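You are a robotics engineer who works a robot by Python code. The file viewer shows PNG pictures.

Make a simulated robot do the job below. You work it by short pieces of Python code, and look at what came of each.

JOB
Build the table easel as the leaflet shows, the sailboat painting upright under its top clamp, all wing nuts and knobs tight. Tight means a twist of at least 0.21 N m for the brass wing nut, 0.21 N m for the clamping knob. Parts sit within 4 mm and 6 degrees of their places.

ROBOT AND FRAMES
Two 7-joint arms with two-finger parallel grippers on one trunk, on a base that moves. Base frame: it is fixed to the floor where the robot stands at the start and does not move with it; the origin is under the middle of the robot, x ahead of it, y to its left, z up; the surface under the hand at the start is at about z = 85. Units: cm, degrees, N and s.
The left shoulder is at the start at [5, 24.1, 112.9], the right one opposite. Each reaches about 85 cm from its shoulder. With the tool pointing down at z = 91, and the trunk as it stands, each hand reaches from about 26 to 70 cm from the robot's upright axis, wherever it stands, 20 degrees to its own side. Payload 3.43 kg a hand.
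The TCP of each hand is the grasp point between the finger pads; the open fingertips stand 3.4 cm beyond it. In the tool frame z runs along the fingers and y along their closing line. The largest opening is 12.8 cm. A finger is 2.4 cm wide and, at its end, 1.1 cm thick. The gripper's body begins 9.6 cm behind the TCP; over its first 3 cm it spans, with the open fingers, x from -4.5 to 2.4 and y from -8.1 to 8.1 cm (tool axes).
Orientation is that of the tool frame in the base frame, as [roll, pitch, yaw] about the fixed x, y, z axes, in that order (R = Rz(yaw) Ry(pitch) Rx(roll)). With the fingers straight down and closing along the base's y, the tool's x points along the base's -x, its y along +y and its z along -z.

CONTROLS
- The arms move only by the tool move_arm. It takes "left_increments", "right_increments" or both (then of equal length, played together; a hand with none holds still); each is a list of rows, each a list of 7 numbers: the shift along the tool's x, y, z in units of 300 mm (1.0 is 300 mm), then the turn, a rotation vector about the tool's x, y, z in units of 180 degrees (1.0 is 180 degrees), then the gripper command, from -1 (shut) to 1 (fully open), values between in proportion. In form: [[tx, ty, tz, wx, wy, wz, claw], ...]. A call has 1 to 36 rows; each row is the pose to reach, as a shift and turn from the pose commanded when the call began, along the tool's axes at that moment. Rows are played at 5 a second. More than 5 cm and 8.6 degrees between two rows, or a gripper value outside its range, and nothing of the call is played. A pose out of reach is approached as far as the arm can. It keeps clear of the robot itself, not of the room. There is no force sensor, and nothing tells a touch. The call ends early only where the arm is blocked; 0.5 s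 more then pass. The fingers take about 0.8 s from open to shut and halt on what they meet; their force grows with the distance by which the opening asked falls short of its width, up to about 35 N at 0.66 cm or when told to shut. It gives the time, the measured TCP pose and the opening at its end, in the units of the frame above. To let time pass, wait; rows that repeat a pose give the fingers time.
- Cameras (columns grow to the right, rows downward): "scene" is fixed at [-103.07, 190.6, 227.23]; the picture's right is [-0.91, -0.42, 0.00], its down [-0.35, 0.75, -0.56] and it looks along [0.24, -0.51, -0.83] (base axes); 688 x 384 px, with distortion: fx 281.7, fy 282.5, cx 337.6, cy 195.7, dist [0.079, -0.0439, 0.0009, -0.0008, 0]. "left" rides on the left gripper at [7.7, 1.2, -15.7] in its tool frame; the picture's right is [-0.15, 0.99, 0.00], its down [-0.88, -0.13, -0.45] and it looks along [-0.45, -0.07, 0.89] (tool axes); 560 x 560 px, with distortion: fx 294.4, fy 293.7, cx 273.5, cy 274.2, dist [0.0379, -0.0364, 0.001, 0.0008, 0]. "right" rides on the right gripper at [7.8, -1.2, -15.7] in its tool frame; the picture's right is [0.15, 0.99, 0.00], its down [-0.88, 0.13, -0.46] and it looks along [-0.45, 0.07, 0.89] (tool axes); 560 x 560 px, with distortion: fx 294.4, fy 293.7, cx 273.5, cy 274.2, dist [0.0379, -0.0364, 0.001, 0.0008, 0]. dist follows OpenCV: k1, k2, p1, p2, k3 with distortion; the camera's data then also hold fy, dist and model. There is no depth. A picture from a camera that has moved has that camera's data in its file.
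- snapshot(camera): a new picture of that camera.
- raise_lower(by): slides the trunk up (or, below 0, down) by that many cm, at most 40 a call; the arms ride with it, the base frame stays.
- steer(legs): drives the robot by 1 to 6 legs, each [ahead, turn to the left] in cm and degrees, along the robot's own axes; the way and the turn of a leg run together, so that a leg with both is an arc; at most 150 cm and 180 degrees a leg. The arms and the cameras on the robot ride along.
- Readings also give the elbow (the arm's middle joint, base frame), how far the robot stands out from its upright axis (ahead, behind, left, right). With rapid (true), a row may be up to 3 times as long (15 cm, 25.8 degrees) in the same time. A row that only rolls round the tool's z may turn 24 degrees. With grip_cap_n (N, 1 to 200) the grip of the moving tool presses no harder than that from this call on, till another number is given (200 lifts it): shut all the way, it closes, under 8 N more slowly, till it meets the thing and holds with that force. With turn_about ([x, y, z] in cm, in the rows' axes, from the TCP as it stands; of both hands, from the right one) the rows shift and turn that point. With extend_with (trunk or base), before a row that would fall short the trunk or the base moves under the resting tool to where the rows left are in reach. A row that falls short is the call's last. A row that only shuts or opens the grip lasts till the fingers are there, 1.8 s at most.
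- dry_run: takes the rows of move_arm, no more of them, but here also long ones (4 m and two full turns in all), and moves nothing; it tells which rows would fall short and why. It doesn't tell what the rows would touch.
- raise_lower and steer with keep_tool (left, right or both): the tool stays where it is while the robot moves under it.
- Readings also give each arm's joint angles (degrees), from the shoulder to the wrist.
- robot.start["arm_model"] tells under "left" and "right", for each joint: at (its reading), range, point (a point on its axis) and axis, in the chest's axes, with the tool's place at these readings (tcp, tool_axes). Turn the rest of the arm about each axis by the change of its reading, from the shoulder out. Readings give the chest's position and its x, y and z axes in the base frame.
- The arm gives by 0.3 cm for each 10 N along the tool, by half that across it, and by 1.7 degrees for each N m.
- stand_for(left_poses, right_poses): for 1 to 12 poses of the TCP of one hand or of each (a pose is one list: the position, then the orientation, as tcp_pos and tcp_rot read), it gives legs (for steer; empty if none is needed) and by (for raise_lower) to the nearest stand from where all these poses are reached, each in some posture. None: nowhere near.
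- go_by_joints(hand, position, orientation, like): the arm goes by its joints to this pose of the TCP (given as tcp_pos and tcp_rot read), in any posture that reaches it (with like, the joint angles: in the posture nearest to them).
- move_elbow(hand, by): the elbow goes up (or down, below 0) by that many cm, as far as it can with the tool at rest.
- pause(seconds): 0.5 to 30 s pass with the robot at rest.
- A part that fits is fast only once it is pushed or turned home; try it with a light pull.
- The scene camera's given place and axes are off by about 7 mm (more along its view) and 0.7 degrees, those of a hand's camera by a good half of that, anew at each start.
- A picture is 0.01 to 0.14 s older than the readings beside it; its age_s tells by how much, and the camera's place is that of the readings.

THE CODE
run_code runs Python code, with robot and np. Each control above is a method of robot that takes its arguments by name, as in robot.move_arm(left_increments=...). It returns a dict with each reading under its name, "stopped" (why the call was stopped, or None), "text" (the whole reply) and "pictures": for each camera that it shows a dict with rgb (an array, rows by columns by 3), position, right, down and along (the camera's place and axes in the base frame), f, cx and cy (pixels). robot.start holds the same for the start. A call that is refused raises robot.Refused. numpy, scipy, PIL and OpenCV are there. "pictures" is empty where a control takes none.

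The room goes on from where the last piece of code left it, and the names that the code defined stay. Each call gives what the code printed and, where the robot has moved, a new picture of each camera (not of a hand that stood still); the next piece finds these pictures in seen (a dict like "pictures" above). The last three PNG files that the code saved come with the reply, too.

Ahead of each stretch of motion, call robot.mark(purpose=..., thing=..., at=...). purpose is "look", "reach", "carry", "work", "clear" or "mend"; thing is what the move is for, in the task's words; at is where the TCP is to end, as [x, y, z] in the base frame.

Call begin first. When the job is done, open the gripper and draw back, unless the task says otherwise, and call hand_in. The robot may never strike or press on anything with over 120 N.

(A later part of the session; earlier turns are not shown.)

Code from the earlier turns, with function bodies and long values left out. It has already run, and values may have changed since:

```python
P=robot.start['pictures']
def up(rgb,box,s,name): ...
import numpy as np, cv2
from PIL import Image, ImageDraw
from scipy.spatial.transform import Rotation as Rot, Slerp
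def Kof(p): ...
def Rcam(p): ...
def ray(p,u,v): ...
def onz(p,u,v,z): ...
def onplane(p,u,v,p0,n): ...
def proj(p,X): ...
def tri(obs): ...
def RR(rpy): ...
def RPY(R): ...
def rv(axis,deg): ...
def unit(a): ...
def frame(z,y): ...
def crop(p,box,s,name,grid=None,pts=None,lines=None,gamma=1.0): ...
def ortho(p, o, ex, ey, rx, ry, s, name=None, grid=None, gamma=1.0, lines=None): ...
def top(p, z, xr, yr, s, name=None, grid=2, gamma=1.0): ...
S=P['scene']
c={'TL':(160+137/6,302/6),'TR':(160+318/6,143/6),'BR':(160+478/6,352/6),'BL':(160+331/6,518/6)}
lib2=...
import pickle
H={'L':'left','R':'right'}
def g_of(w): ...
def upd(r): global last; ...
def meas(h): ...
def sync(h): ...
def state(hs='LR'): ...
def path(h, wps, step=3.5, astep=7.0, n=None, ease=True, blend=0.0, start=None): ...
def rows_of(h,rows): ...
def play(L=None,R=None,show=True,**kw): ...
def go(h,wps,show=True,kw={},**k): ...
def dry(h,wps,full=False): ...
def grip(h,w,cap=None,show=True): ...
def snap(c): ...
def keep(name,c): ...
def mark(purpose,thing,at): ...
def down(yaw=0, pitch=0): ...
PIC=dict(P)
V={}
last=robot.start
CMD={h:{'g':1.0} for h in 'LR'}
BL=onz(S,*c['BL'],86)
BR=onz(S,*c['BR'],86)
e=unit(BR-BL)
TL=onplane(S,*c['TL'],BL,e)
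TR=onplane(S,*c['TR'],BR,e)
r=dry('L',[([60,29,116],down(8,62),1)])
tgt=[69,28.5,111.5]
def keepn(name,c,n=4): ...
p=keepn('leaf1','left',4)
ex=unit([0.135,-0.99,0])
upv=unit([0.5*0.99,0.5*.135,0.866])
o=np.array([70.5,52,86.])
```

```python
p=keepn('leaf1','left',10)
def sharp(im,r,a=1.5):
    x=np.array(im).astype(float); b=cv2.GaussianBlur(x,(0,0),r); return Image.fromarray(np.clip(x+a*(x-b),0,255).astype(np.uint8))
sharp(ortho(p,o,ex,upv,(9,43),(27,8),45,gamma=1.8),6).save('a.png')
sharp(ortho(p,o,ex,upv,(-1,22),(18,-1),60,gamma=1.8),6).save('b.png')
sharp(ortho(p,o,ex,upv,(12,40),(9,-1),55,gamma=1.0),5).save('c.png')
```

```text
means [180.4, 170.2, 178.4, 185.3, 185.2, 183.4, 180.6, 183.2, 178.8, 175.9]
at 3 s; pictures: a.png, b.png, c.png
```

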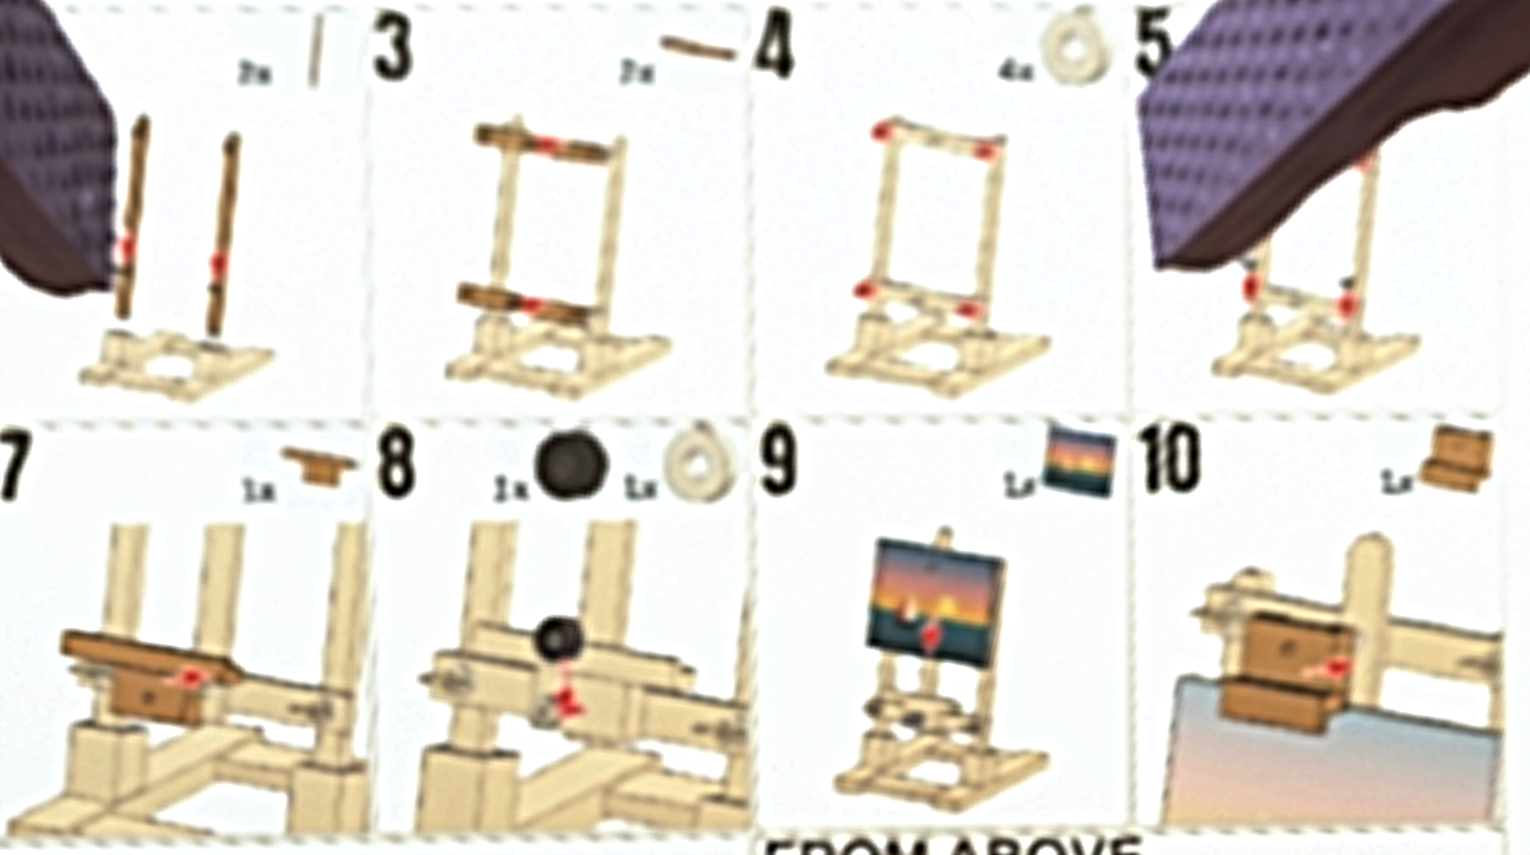

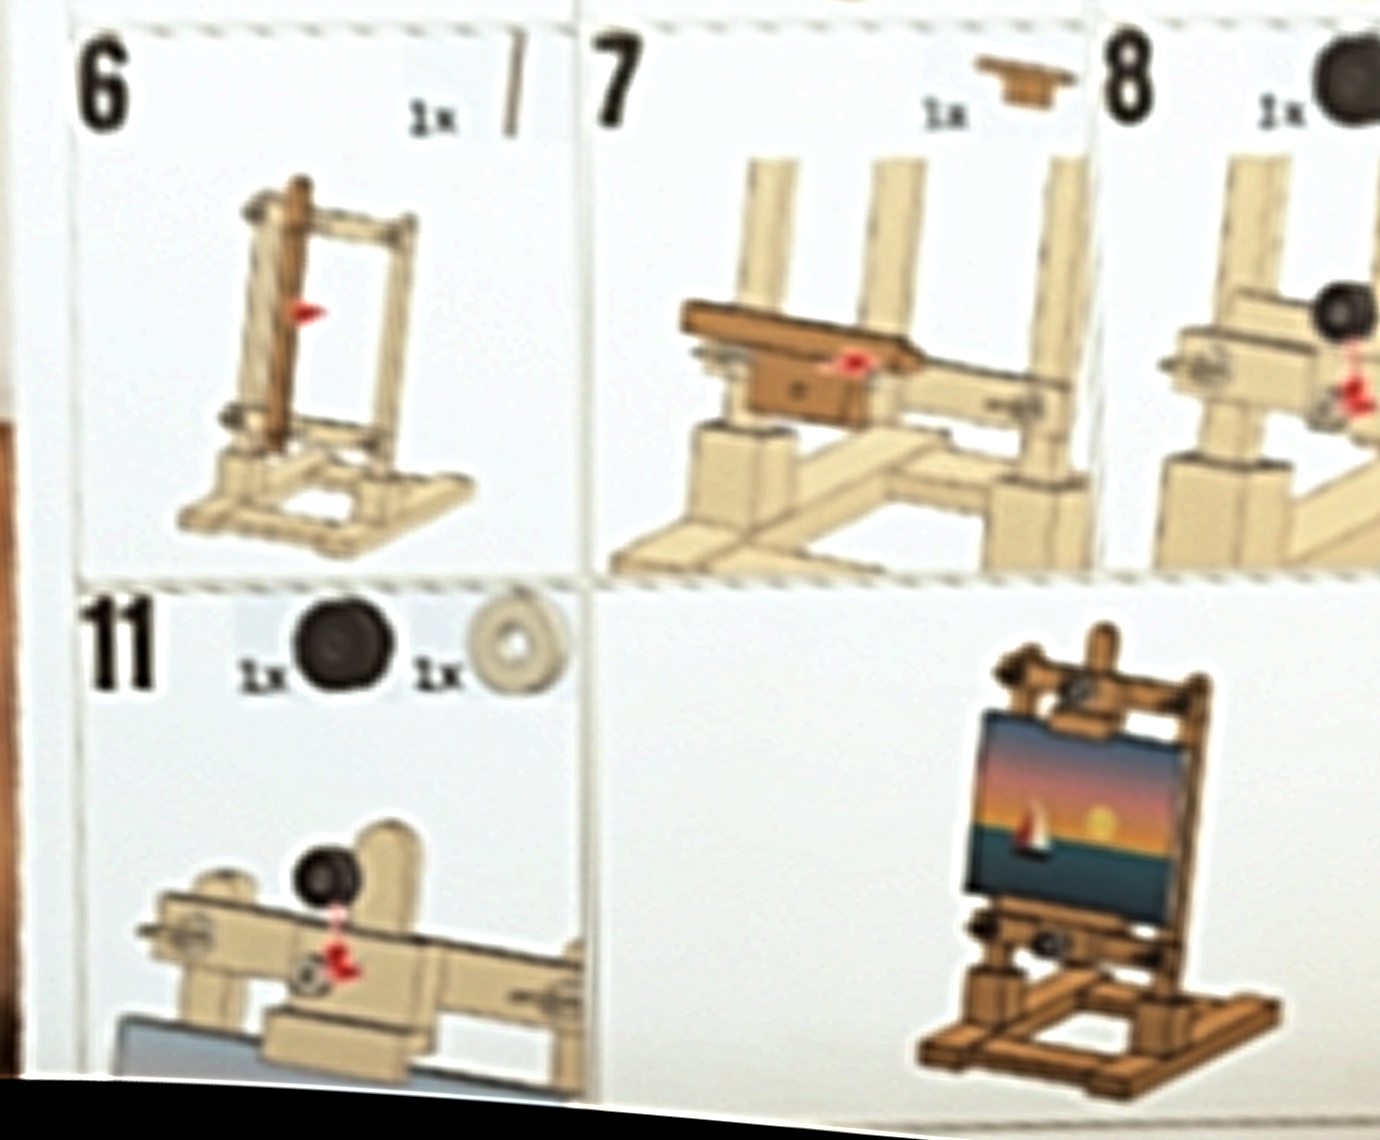

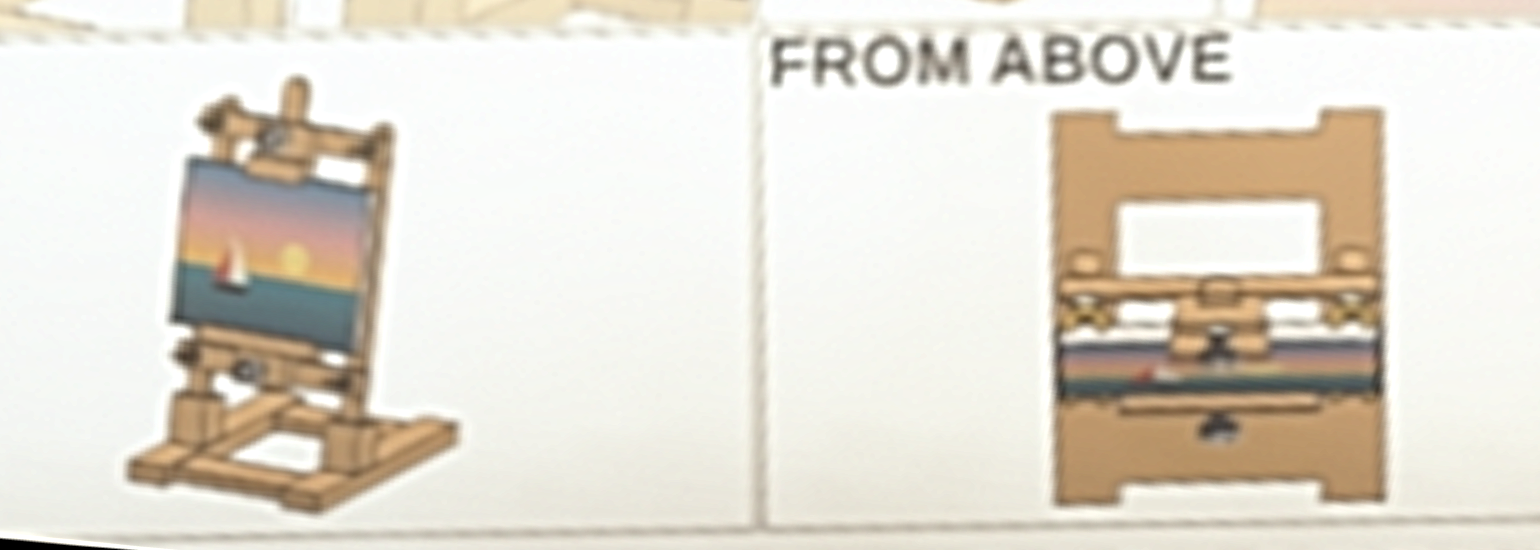

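```python
S=keepn('S1','scene',6)
top(S,0,(-130,70),(-80,140),5.5,'a.png',10)
top(S,90,(-130,110),(-80,140),5,'b.png',10)
lib3=r'''
from scipy.optimize import least_squares
AM=robot.start['arm_model']
def fk(h,q):
    m=AM[H[h]]; R=np.eye(3); t=np.zeros(3); pts=[]
    for i in range(7):
        a=np.array(m['axis'][i]); p=np.array(m['point'][i]); pts.append(R@p+t)
        Ri=rv(a,q[i]-m['at'][i]); t=R@(p-Ri@p)+t; R=R@Ri
    return R@np.array(m['tcp'])+t, R@np.array(m['tool_axes']).T, np.array(pts)
def to_chest(p,R,stand):
    x,y,hd,z=stand; Rz=rv([0,0,1],hd); return Rz.T@(np.array(p,float)-[x,y,z]),Rz.T@R
def ik(h,p,R,stand,q0,w=0.002):
    pc,Rc=to_chest(p,R,stand); rg=np.array(AM[H[h]]['range'])
    q0=np.clip(q0,rg[:,0]+1,rg[:,1]-1)
    def f(q):
        a,B,_=fk(h,q); return np.r_[a-pc,Rot.from_matrix(B@Rc.T).as_rotvec()*30,w*(q-q0)]
    s=least_squares(f,q0,bounds=(rg[:,0],rg[:,1]),max_nfev=60); return s.x,np.linalg.norm(s.fun[:6])
def cur_stand():
    c=last['chest position']; return (c[0],c[1],last['robot x, y, heading'][2],c[2])
'''
open('lib3.py','w').write(lib3); exec(lib3)
print(fk('L',last['left_joint angles'])[:2], to_chest(*meas('L'),cur_stand()))
for h in 'LR': print(fk(h,[0,0,0,0,0,0,0]))
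```

```text
means [144.5, 144.5, 144.5, 144.5, 144.5, 144.5]
(array([68.95, 28.54, -1.41]), array([[-0.63, -0.19,  0.75],
       [-0.12,  0.98,  0.15],
       [-0.76,  0.  , -0.65]])) (array([69.01, 28.66, -1.27]), array([[-0.63, -0.19,  0.75],
       [-0.12,  0.98,  0.15],
       [-0.76,  0.  , -0.65]]))
(array([  5.01,  24.13, -84.6 ]), array([[-1.,  0.,  0.],
       [ 0.,  1.,  0.],
       [-0.,  0., -1.]]), array([[  5.  ,  17.68,   0.  ],
       [  5.  ,  24.12,   0.  ],
       [  5.  ,  24.12,  -9.3 ],
       [  7.  ,  24.13, -30.99],
       [  5.01,  24.12, -40.59],
       [  5.01,  24.13, -61.  ],
       [  5.01,  24.13, -66.5 ]]))
(array([  5. , -24.1, -84.6]), array([[-1.,  0.,  0.],
       [ 0.,  1.,  0.],
       [-0.,  0., -1.]]), array([[  5.  , -17.67,   0.  ],
       [  5.  , -24.11,   0.  ],
       [  5.  , -24.12,  -9.3 ],
       [  7.  , -24.12, -31.  ],
       [  5.  , -24.11, -40.6 ],
       [  5.  , -24.11, -61.  ],
       [  5.  , -24.11, -66.5 ]]))
at 3 s; pictures: a.png, b.png
```

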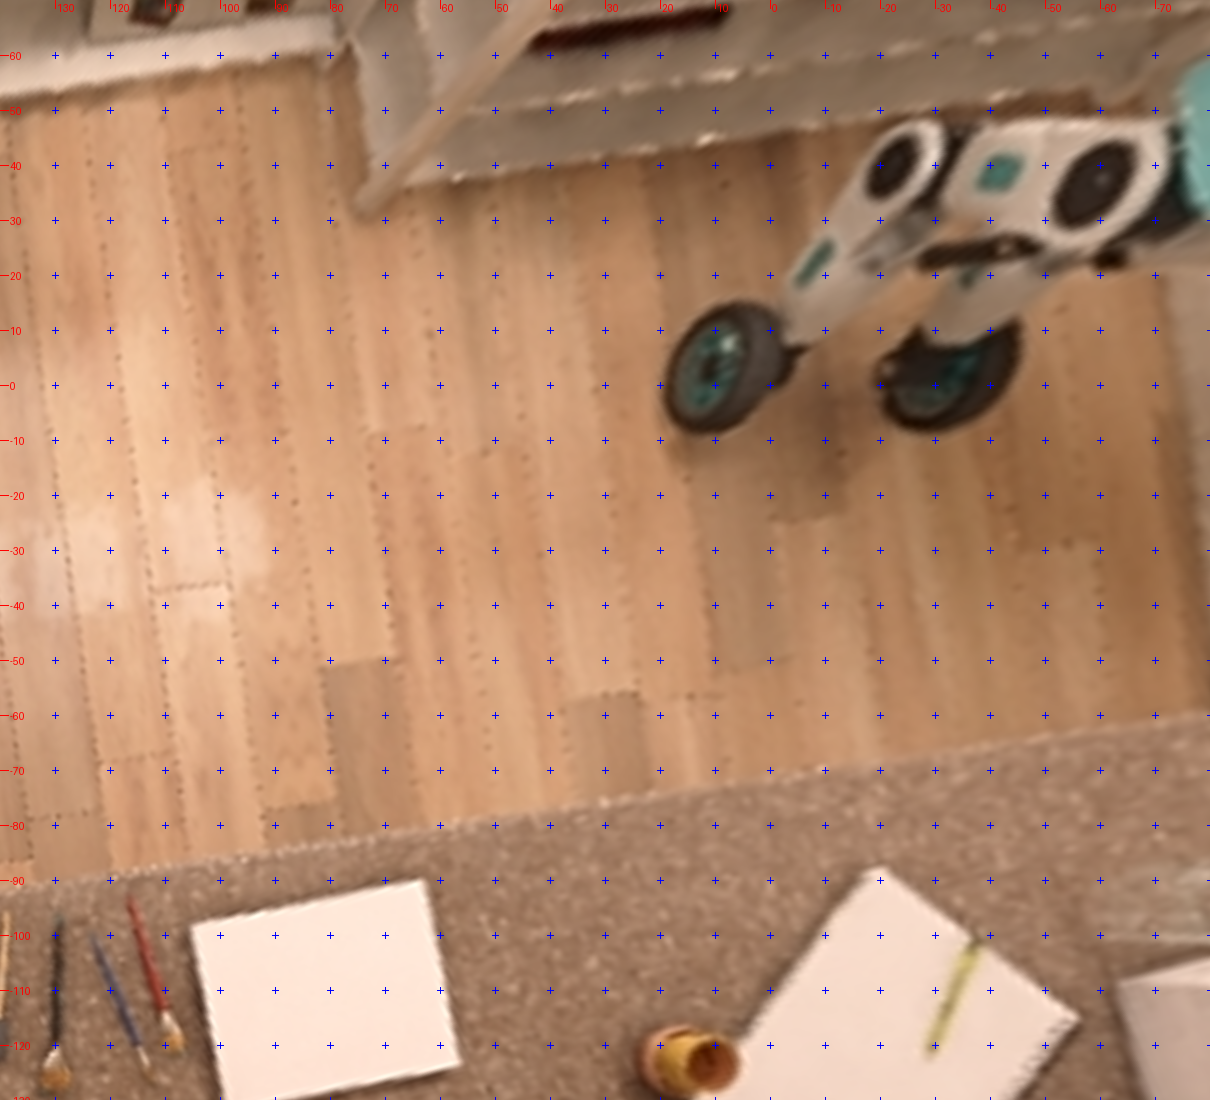

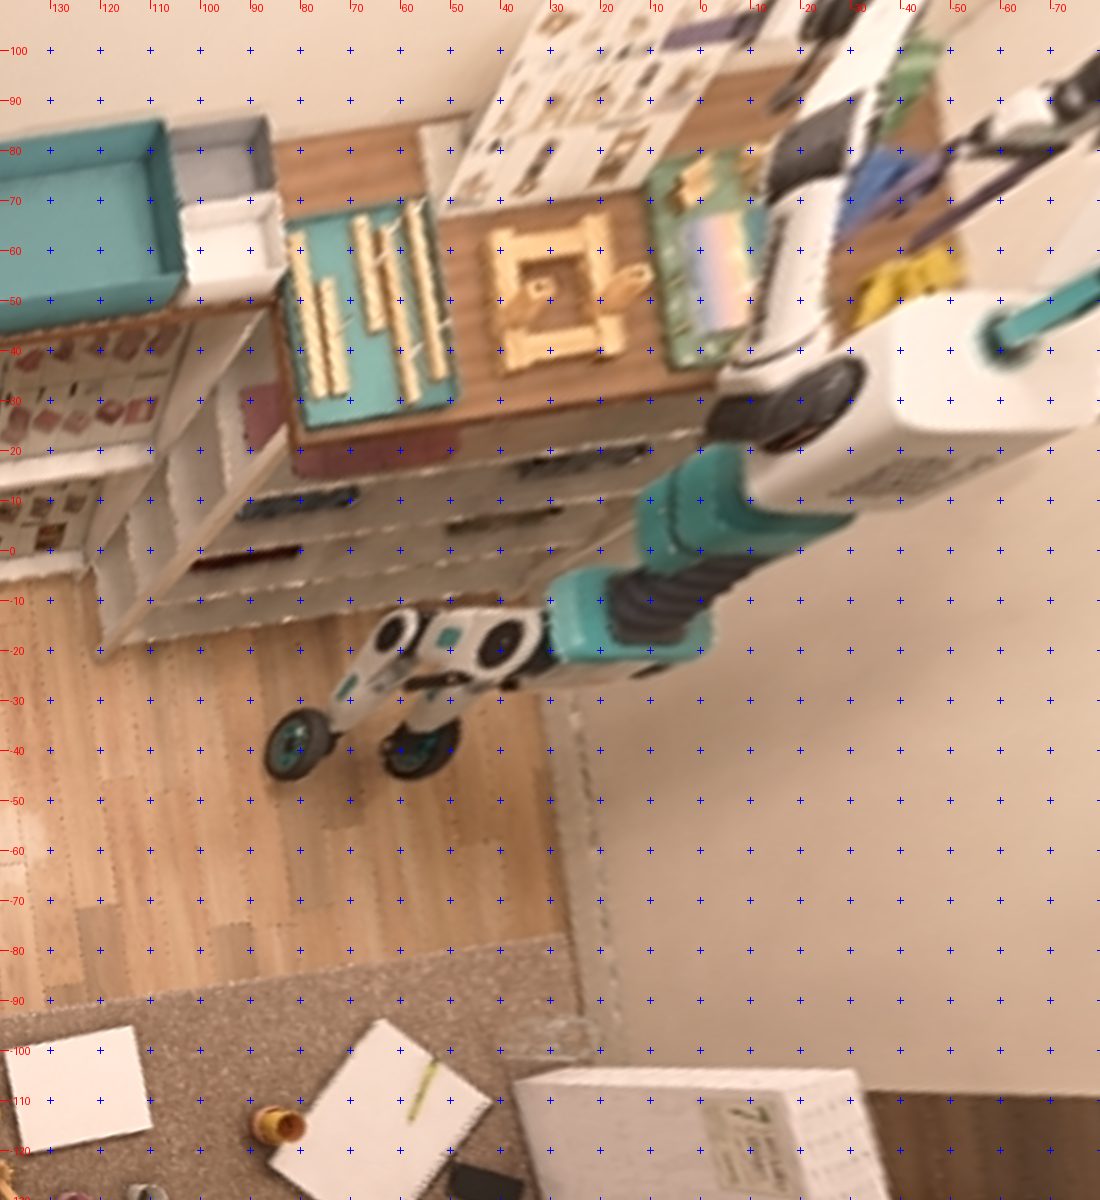

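```python
crop(V['L0'],(140,185,350,380),6.5,'a.png',10,gamma=1.8)
crop(V['R0'],(345,210,560,390),6.5,'b.png',10,gamma=1.8)
```

```text
at 3 s; pictures: a.png, b.png
```

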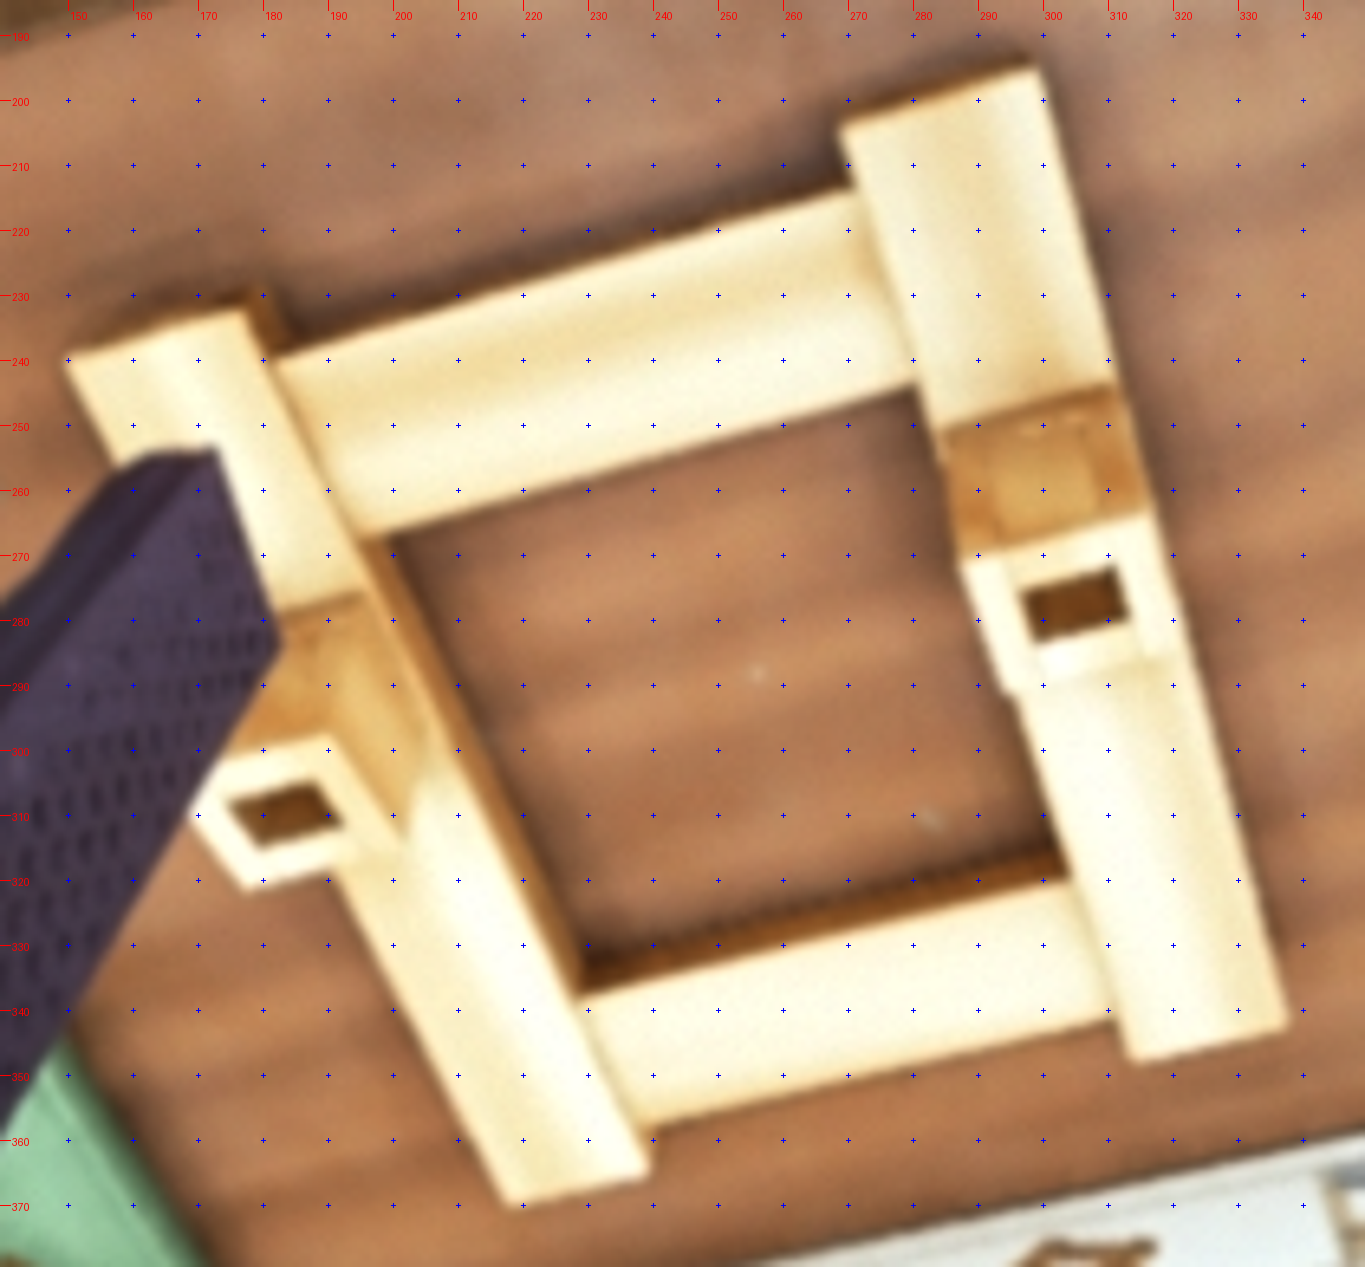

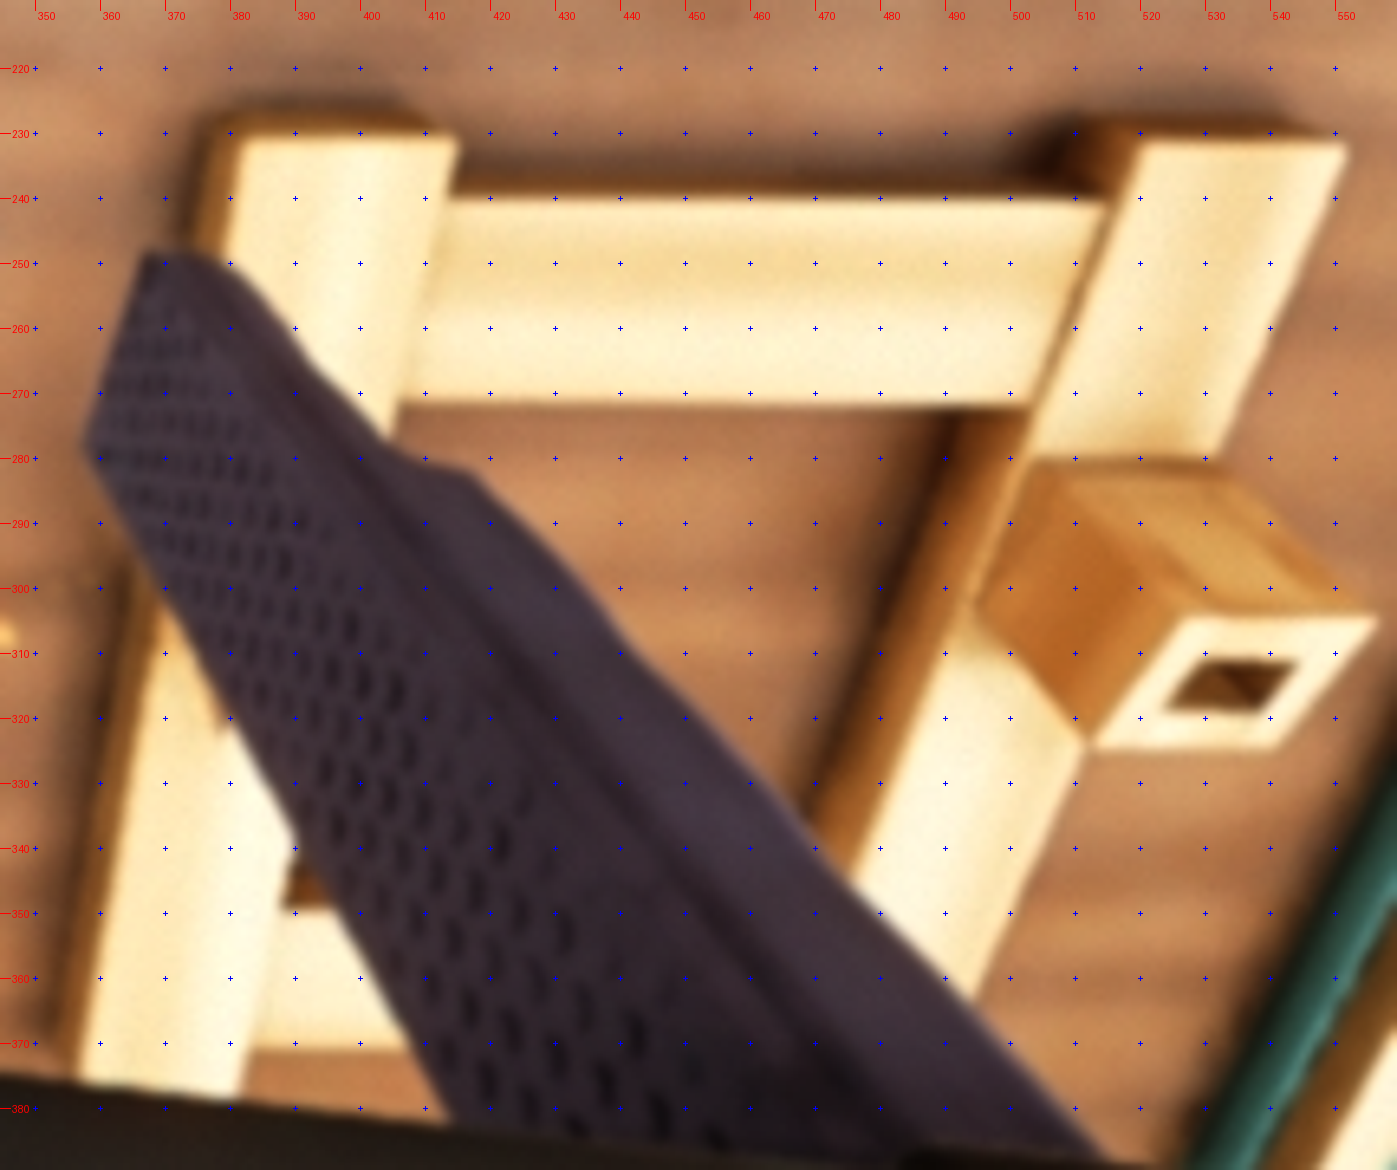

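```python
L0,R0=V['L0'],V['R0']
prs={'Lrail out':((299.5,195),(552,231.3)),'Lrail in':((268.5,204.3),(520,231.3)),'Rrail in':((177,232),(415.3,230.6)),'Rrail out':((149.3,239.3),(381.8,230.6)),
'hole fo':((311,271.6),(544.5,310.7)),'hole fi':((296.5,275.5),(529.7,310.7)),'hole bi':((298.8,283.5),(523.3,319)),'hole bo':((313.4,279.8),(538.2,319)),
'sock fo':((316.5,263.3),(557,304)),'sock fi':((287,271),(526.7,304.3)),'sock bi':((294,291.2),(512,324.7)),'sock foot o':((311,243.3),(532,279.5)),'sock foot i':((283.5,251),(503.5,279.5))}
for k,(a,b) in prs.items(): print(k,*tri([(L0,*a),(R0,*b)]))
for a in [(174.5,308),(188.3,304.6),(192.5,311.5),(179.5,315)]: print(onz(L0,*a,93.6))
for a in [(313,348),(338,342.5),(217.5,370.3),(239.7,365.5)]: print(onz(L0,*a,87.4))
```

```text
Lrail out [37.32 38.19 86.75] [0.01, 0.01]
Lrail in [38.   33.48 86.88] [0.0, 0.0]
Rrail in [40.08 18.87 87.08] [0.1, 0.1]
Rrail out [40.69 14.26 87.07] [0.04, 0.04]
hole fo [47.4  38.42 91.99] [0.07, 0.07]
hole fi [47.69 36.25 92.04] [0.08, 0.08]
hole bi [49.31 36.45 91.71] [0.05, 0.05]
hole bo [49.02 38.68 91.65] [0.05, 0.05]
sock fo [46.01 39.3  92.25] [0.1, 0.1]
sock fi [46.62 34.95 92.31] [0.08, 0.08]
sock bi [50.64 35.58 91.49] [0.08, 0.08]
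sock foot o [44.95 39.2  87.  ] [0.09, 0.09]
sock foot i [45.56 34.74 87.15] [0.1, 0.1]
[49.79 17.54 93.6 ]
[49.5  19.74 93.6 ]
[50.8  20.03 93.6 ]
[51.13 17.92 93.6 ]
[66.05 37.7  87.4 ]
[65.38 42.43 87.4 ]
[68.97 18.58 87.4 ]
[68.38 23.15 87.4 ]
at 3 s; pictures: none, as the robot has not moved
```

```python
HD=8.0; C0=np.array([49.7,27.8,91.85]); TIL=12
def eaxes(hd=HD,til=TIL):
    Rz=rv([0,0,1],hd); ev=Rz@np.array([0,1.,0]); eu=Rz@np.array([np.sin(np.radians(til)),0,np.cos(np.radians(til))]); en=np.cross(ev,eu); return en,ev,eu
en,ev,eu=eaxes(); print(en,ev,eu)
RF=down(HD,90-TIL)
rng=np.random.default_rng(0)
def sols(h,p,R,stand,n=8):
    rg=np.array(AM[H[h]]['range']); out=[]
    for i in range(n):
        q0=np.array([rng.uniform(-40,90),rng.uniform(0,90),rng.uniform(-90,60),rng.uniform(50,130),rng.uniform(-120,120),rng.uniform(-90,90),rng.uniform(-120,120)])
        q,e=ik(h,p,R,stand,q0)
        if e<0.05: out.append((min(np.min(q[:6]-rg[:6,0]),np.min(rg[:6,1]-q[:6])),q))
    out.sort(key=lambda a:-a[0]); return out
import time;t0=time.time()
for d in (52,58):
    st=(C0[0]-d*np.cos(np.radians(HD)),C0[1]-d*np.sin(np.radians(HD)),HD,112.8); print('stand',np.array(st))
    T=[('L','up1',[48,54,89],down(8)),('L','cb1',[59,67,89],down(8)),('L','mast',[50,79,89],down(8)),
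       ('L','sockL',C0+ev*9.75+eu*8-en*2.5,RF),('L','sockR',C0-ev*9.75+eu*8-en*2.5,RF),
       ('L','cbhi',C0+eu*32-en*4,RF@rv([0,0,1],90)),
       ('R','wash',[63,4,89],down(8)),('R','knob',[67,-20,89],down(8)),('R','clamp',[76,-3,89],down(8)),
       ('R','nutLlo',C0+ev*9.75+eu*4-en*8,RF),('R','nutRlo',C0-ev*9.75+eu*4-en*8,RF),('R','nutLhi',C0+ev*9.75+eu*32-en*8,RF),('R','nutRhi',C0-ev*9.75+eu*32-en*8,RF)]
    for h,nm,p,R in T:
        s=sols(h,p,R,st,5); print(h,nm,len(s), (round(s[0][0]),s[0][1].round(0)) if s else None)
print(time.time()-t0)
```

```text
[ 0.97  0.14 -0.21] [-0.14  0.99  0.  ] [0.21 0.03 0.98]
stand [ -1.79  20.56   8.   112.8 ]
L up1 2 (35, array([ 104.,   40., -112.,   81.,  103.,  -79.,   38.]))
L cb1 0 None
L mast 4 (18, array([ 83.,  16.,  58.,  24., 124.,  97., 144.]))
L sockL 5 (12, array([ 59.,  33., -78., 132., -12., -97.,  78.]))
L sockR 5 (15, array([ 50.,  -8., -74., 101., -29., -99.,  67.]))
L cbhi 3 (30, array([ 130.,   14.,  -99.,  107., -131.,   85., -172.]))
R wash 5 (20, array([ 84.,  26., -77.,  51.,  79., -95.,  24.]))
R knob 0 None
R clamp 0 None
R nutLlo 5 (6, array([ 15., -17., -64., 108., -60., -83.,  47.]))
R nutRlo 5 (4, array([  68.,   32.,  -98.,  140.,  -15., -110.,   92.]))
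R nutLhi 4 (19, array([131.,  -4., -94.,  95.,  53., -92.,  99.]))
R nutRhi 5 (0, array([  64.,  -12.,  -24.,  125.,  -18., -115.,   14.]))
stand [ -7.74  19.73   8.   112.8 ]
L up1 4 (1, array([  65.,   18.,  -31.,   59.,   39., -114.,   16.]))
L cb1 0 None
L mast 0 None
L sockL 5 (23, array([ 22.,   4., -33., 121., -26., -71.,  32.]))
L sockR 5 (10, array([ 41., -13., -58.,  92., -38., -82.,  56.]))
L cbhi 4 (17, array([ 86.,   4., -55.,  96.,   9., -98., -34.]))
R wash 0 None
R knob 0 None
R clamp 0 None
R nutLlo 5 (9, array([ 28., -14., -62., 100., -49., -84.,  53.]))
R nutRlo 5 (13, array([  5.,  -2., -32., 131., -35., -65.,  24.]))
R nutLhi 4 (19, array([116.,  -4., -85.,  85.,  37., -92.,  86.]))
R nutRhi 3 (19, array([ 98.,  29., -65., 115.,  30., -96.,  68.]))
19.339515686035156
at 3 s; pictures: none, as the robot has not moved
```

```python
tgt=[45,31,110]
dry('L',[(tgt,down(0,10),1)])
mark('reach','upright',tgt)
go('L',[(tgt,down(0,10),g_of(12.8))])
p=keepn('L1','left',4)
crop(p,(120,110,420,390),4.5,'a.png',10,gamma=1.6)
```

```text
every row is in reach
L pos [ 44.98  31.08 110.08] rot [-180.    10.3  179.8] w 12.81 | meas-cmd [-0.02  0.08  0.08] [-0.  -0.3 -0.2] 
   q [-32.7, 126.1, 53.1, 101.4, 115.9, -88.7, 38.3] elbow [16.52, 48.26, 128.57]
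t 5.2 stopped None base [-0.01, -0.08, -0.1] chest [-0.06, 0.03, 112.87]
means [157.7, 158.8, 166.3, 157.8]
at 5 s; pictures: scene, left, a.png
```

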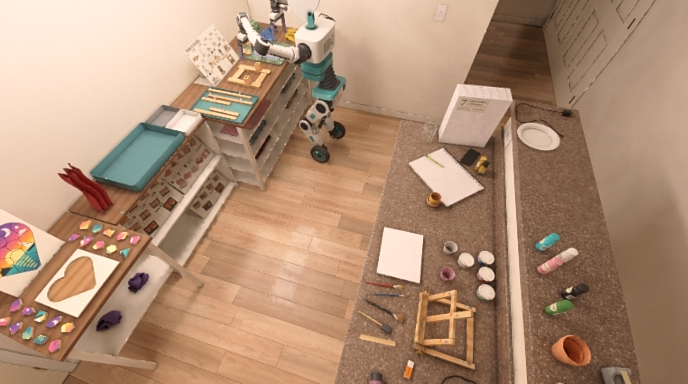

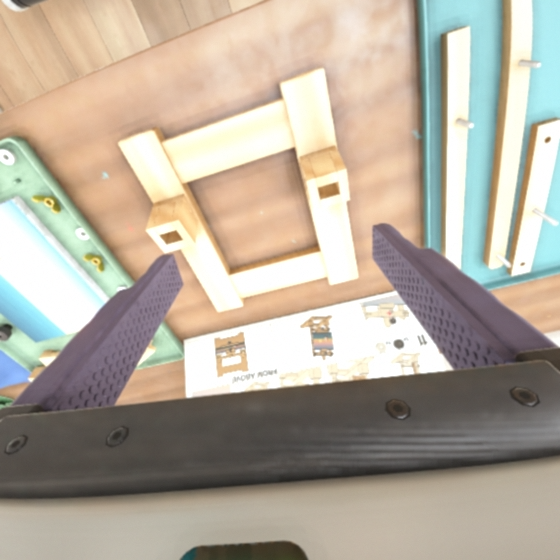

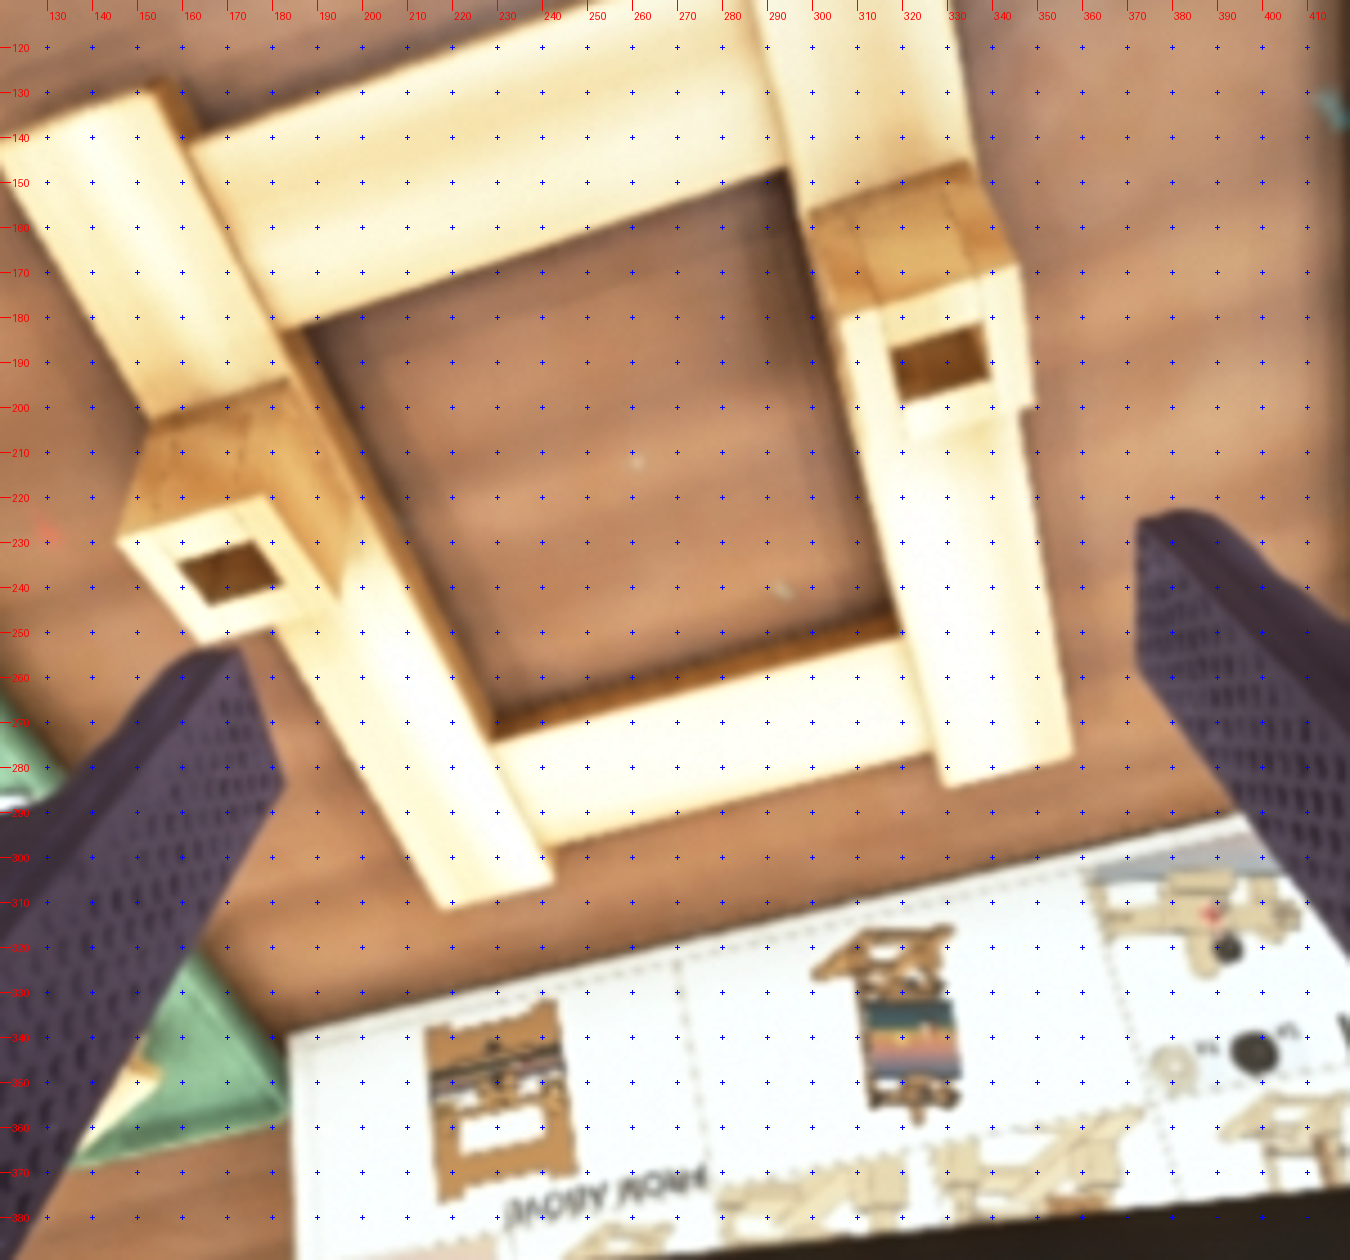

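```python
keepn('R0','right',4)
def sim(legs,s=(0,0,0)):
    x,y,h=s
    for a,t in legs:
        ch=a*(np.sinc(np.radians(t)/2/np.pi)); x+=ch*np.cos(np.radians(h+t/2)); y+=ch*np.sin(np.radians(h+t/2)); h+=t
        print(round(x,1),round(y,1),round(h,1))
legs=[[-42.5,0],[22,55],[22.3,-46.9]]
sim(legs,(-0.01,-0.08,-0.1))
def drive(legs,**kw):
    s0=last['robot x, y, heading']
    r=upd(robot.steer(legs=legs,**kw))
    for h in 'LR': sync(h)
    state(); return r
mark('reach','upright',[35.4,57,110])
r=drive(legs)
keepn('L2','left',4);keepn('R1','right',4)
```

```text
means [152.8, 171.0, 159.9, 170.4]
-42.5 -0.0 -0.1
-23.7 9.7 54.9
-5.2 21.0 8.0
L pos [ 34.44  58.25 110.  ] rot [-180.    10.1 -172.1] w 12.81 | meas-cmd [0. 0. 0.] [0. 0. 0.] 
   q [-33.4, 125.7, 54.2, 101.5, 115.4, -89.3, 38.6] elbow [3.93, 71.06, 128.55]
R pos [ 31.32  25.03 111.01] rot [ 180.     0.1 -172. ] w 12.82 | meas-cmd [0. 0. 0.] [0. 0. 0.] 
   q [104.9, 11.3, -66.6, 92.6, -72.6, 114.7, -91.7] elbow [32.25, -2.21, 121.9]
t 12.8 stopped None base [-5.81, 21.57, 8.3] chest [-5.65, 21.33, 112.88]
means [159.4, 157.8, 160.7, 157.9]
means [162.9, 156.7, 154.7, 170.0]
at 13 s; pictures: scene, right, left
```

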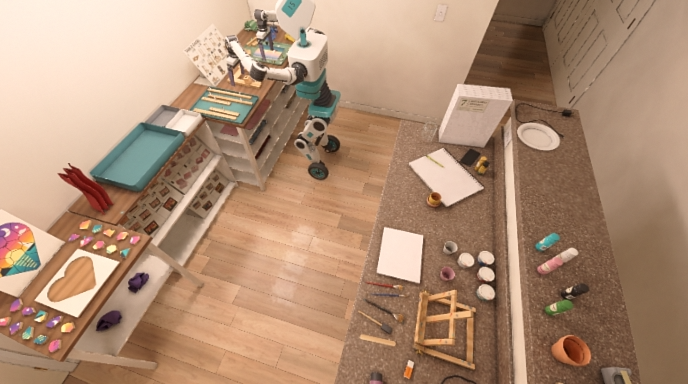

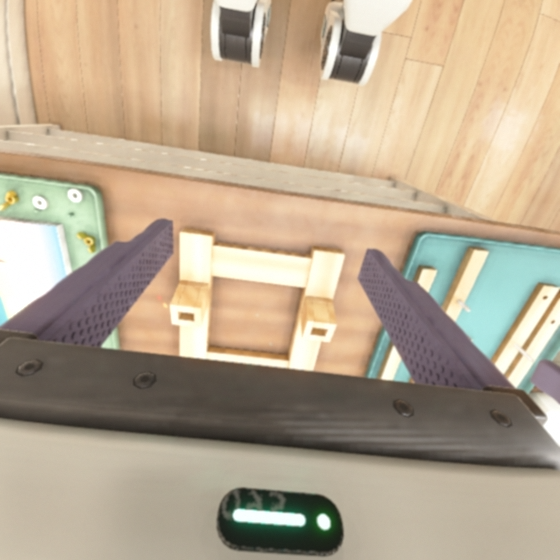

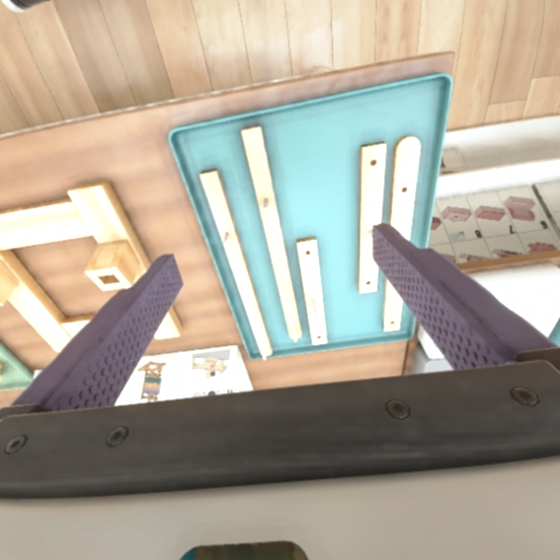

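```python
crop(V['L2'],(160,100,440,370),5,'a.png',10,gamma=2.2)
crop(V['L2'],(40,170,200,350),7.5,'b.png',10,gamma=1.8)
crop(V['R1'],(150,205,390,375),6,'c.png',10,gamma=1.8)
for n in ['L0','L1','L2','leaf1','R0','R1']:
    p=V[n]; print(n,p['tR'].T@(p['position']-p['tp']),(p['tR'].T@Rcam(p)).round(4).ravel().tolist())
for n in ['L2','R1']:
    p=V[n]; print(proj(p,[p['tp']+p['tR']@np.array([x,y,3.4]) for y in (6.4,-6.4) for x in (1.2,-1.2)]))
```

```text
L0 [  7.87   1.27 -15.73] [-0.1452, -0.8802, -0.4519, 0.9894, -0.1297, -0.0654, -0.001, -0.4566, 0.8897]
L1 [  7.83   0.97 -15.78] [-0.146, -0.8809, -0.4502, 0.9893, -0.1298, -0.067, 0.0006, -0.4551, 0.8904]
L2 [  7.82   1.17 -15.68] [-0.1459, -0.88, -0.4521, 0.9893, -0.1295, -0.0672, 0.0006, -0.4571, 0.8894]
leaf1 [  7.85   1.15 -15.7 ] [-0.1475, -0.8803, -0.4509, 0.9891, -0.131, -0.0678, 0.0006, -0.4559, 0.89]
R0 [  7.71  -1.19 -15.76] [0.1452, -0.8808, -0.4506, 0.9894, 0.1293, 0.0661, 0.0001, -0.4554, 0.8903]
R1 [  7.65  -1.34 -15.77] [0.1475, -0.881, -0.4496, 0.9891, 0.1317, 0.0665, 0.0006, -0.4545, 0.8908]
[[366.3  220.46]
 [366.38 253.39]
 [179.64 246.64]
 [189.21 276.87]]
[[370.46 245.33]
 [360.69 275.68]
 [184.21 218.83]
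 [183.86 251.79]]
at 13 s; pictures: a.png, b.png, c.png
```

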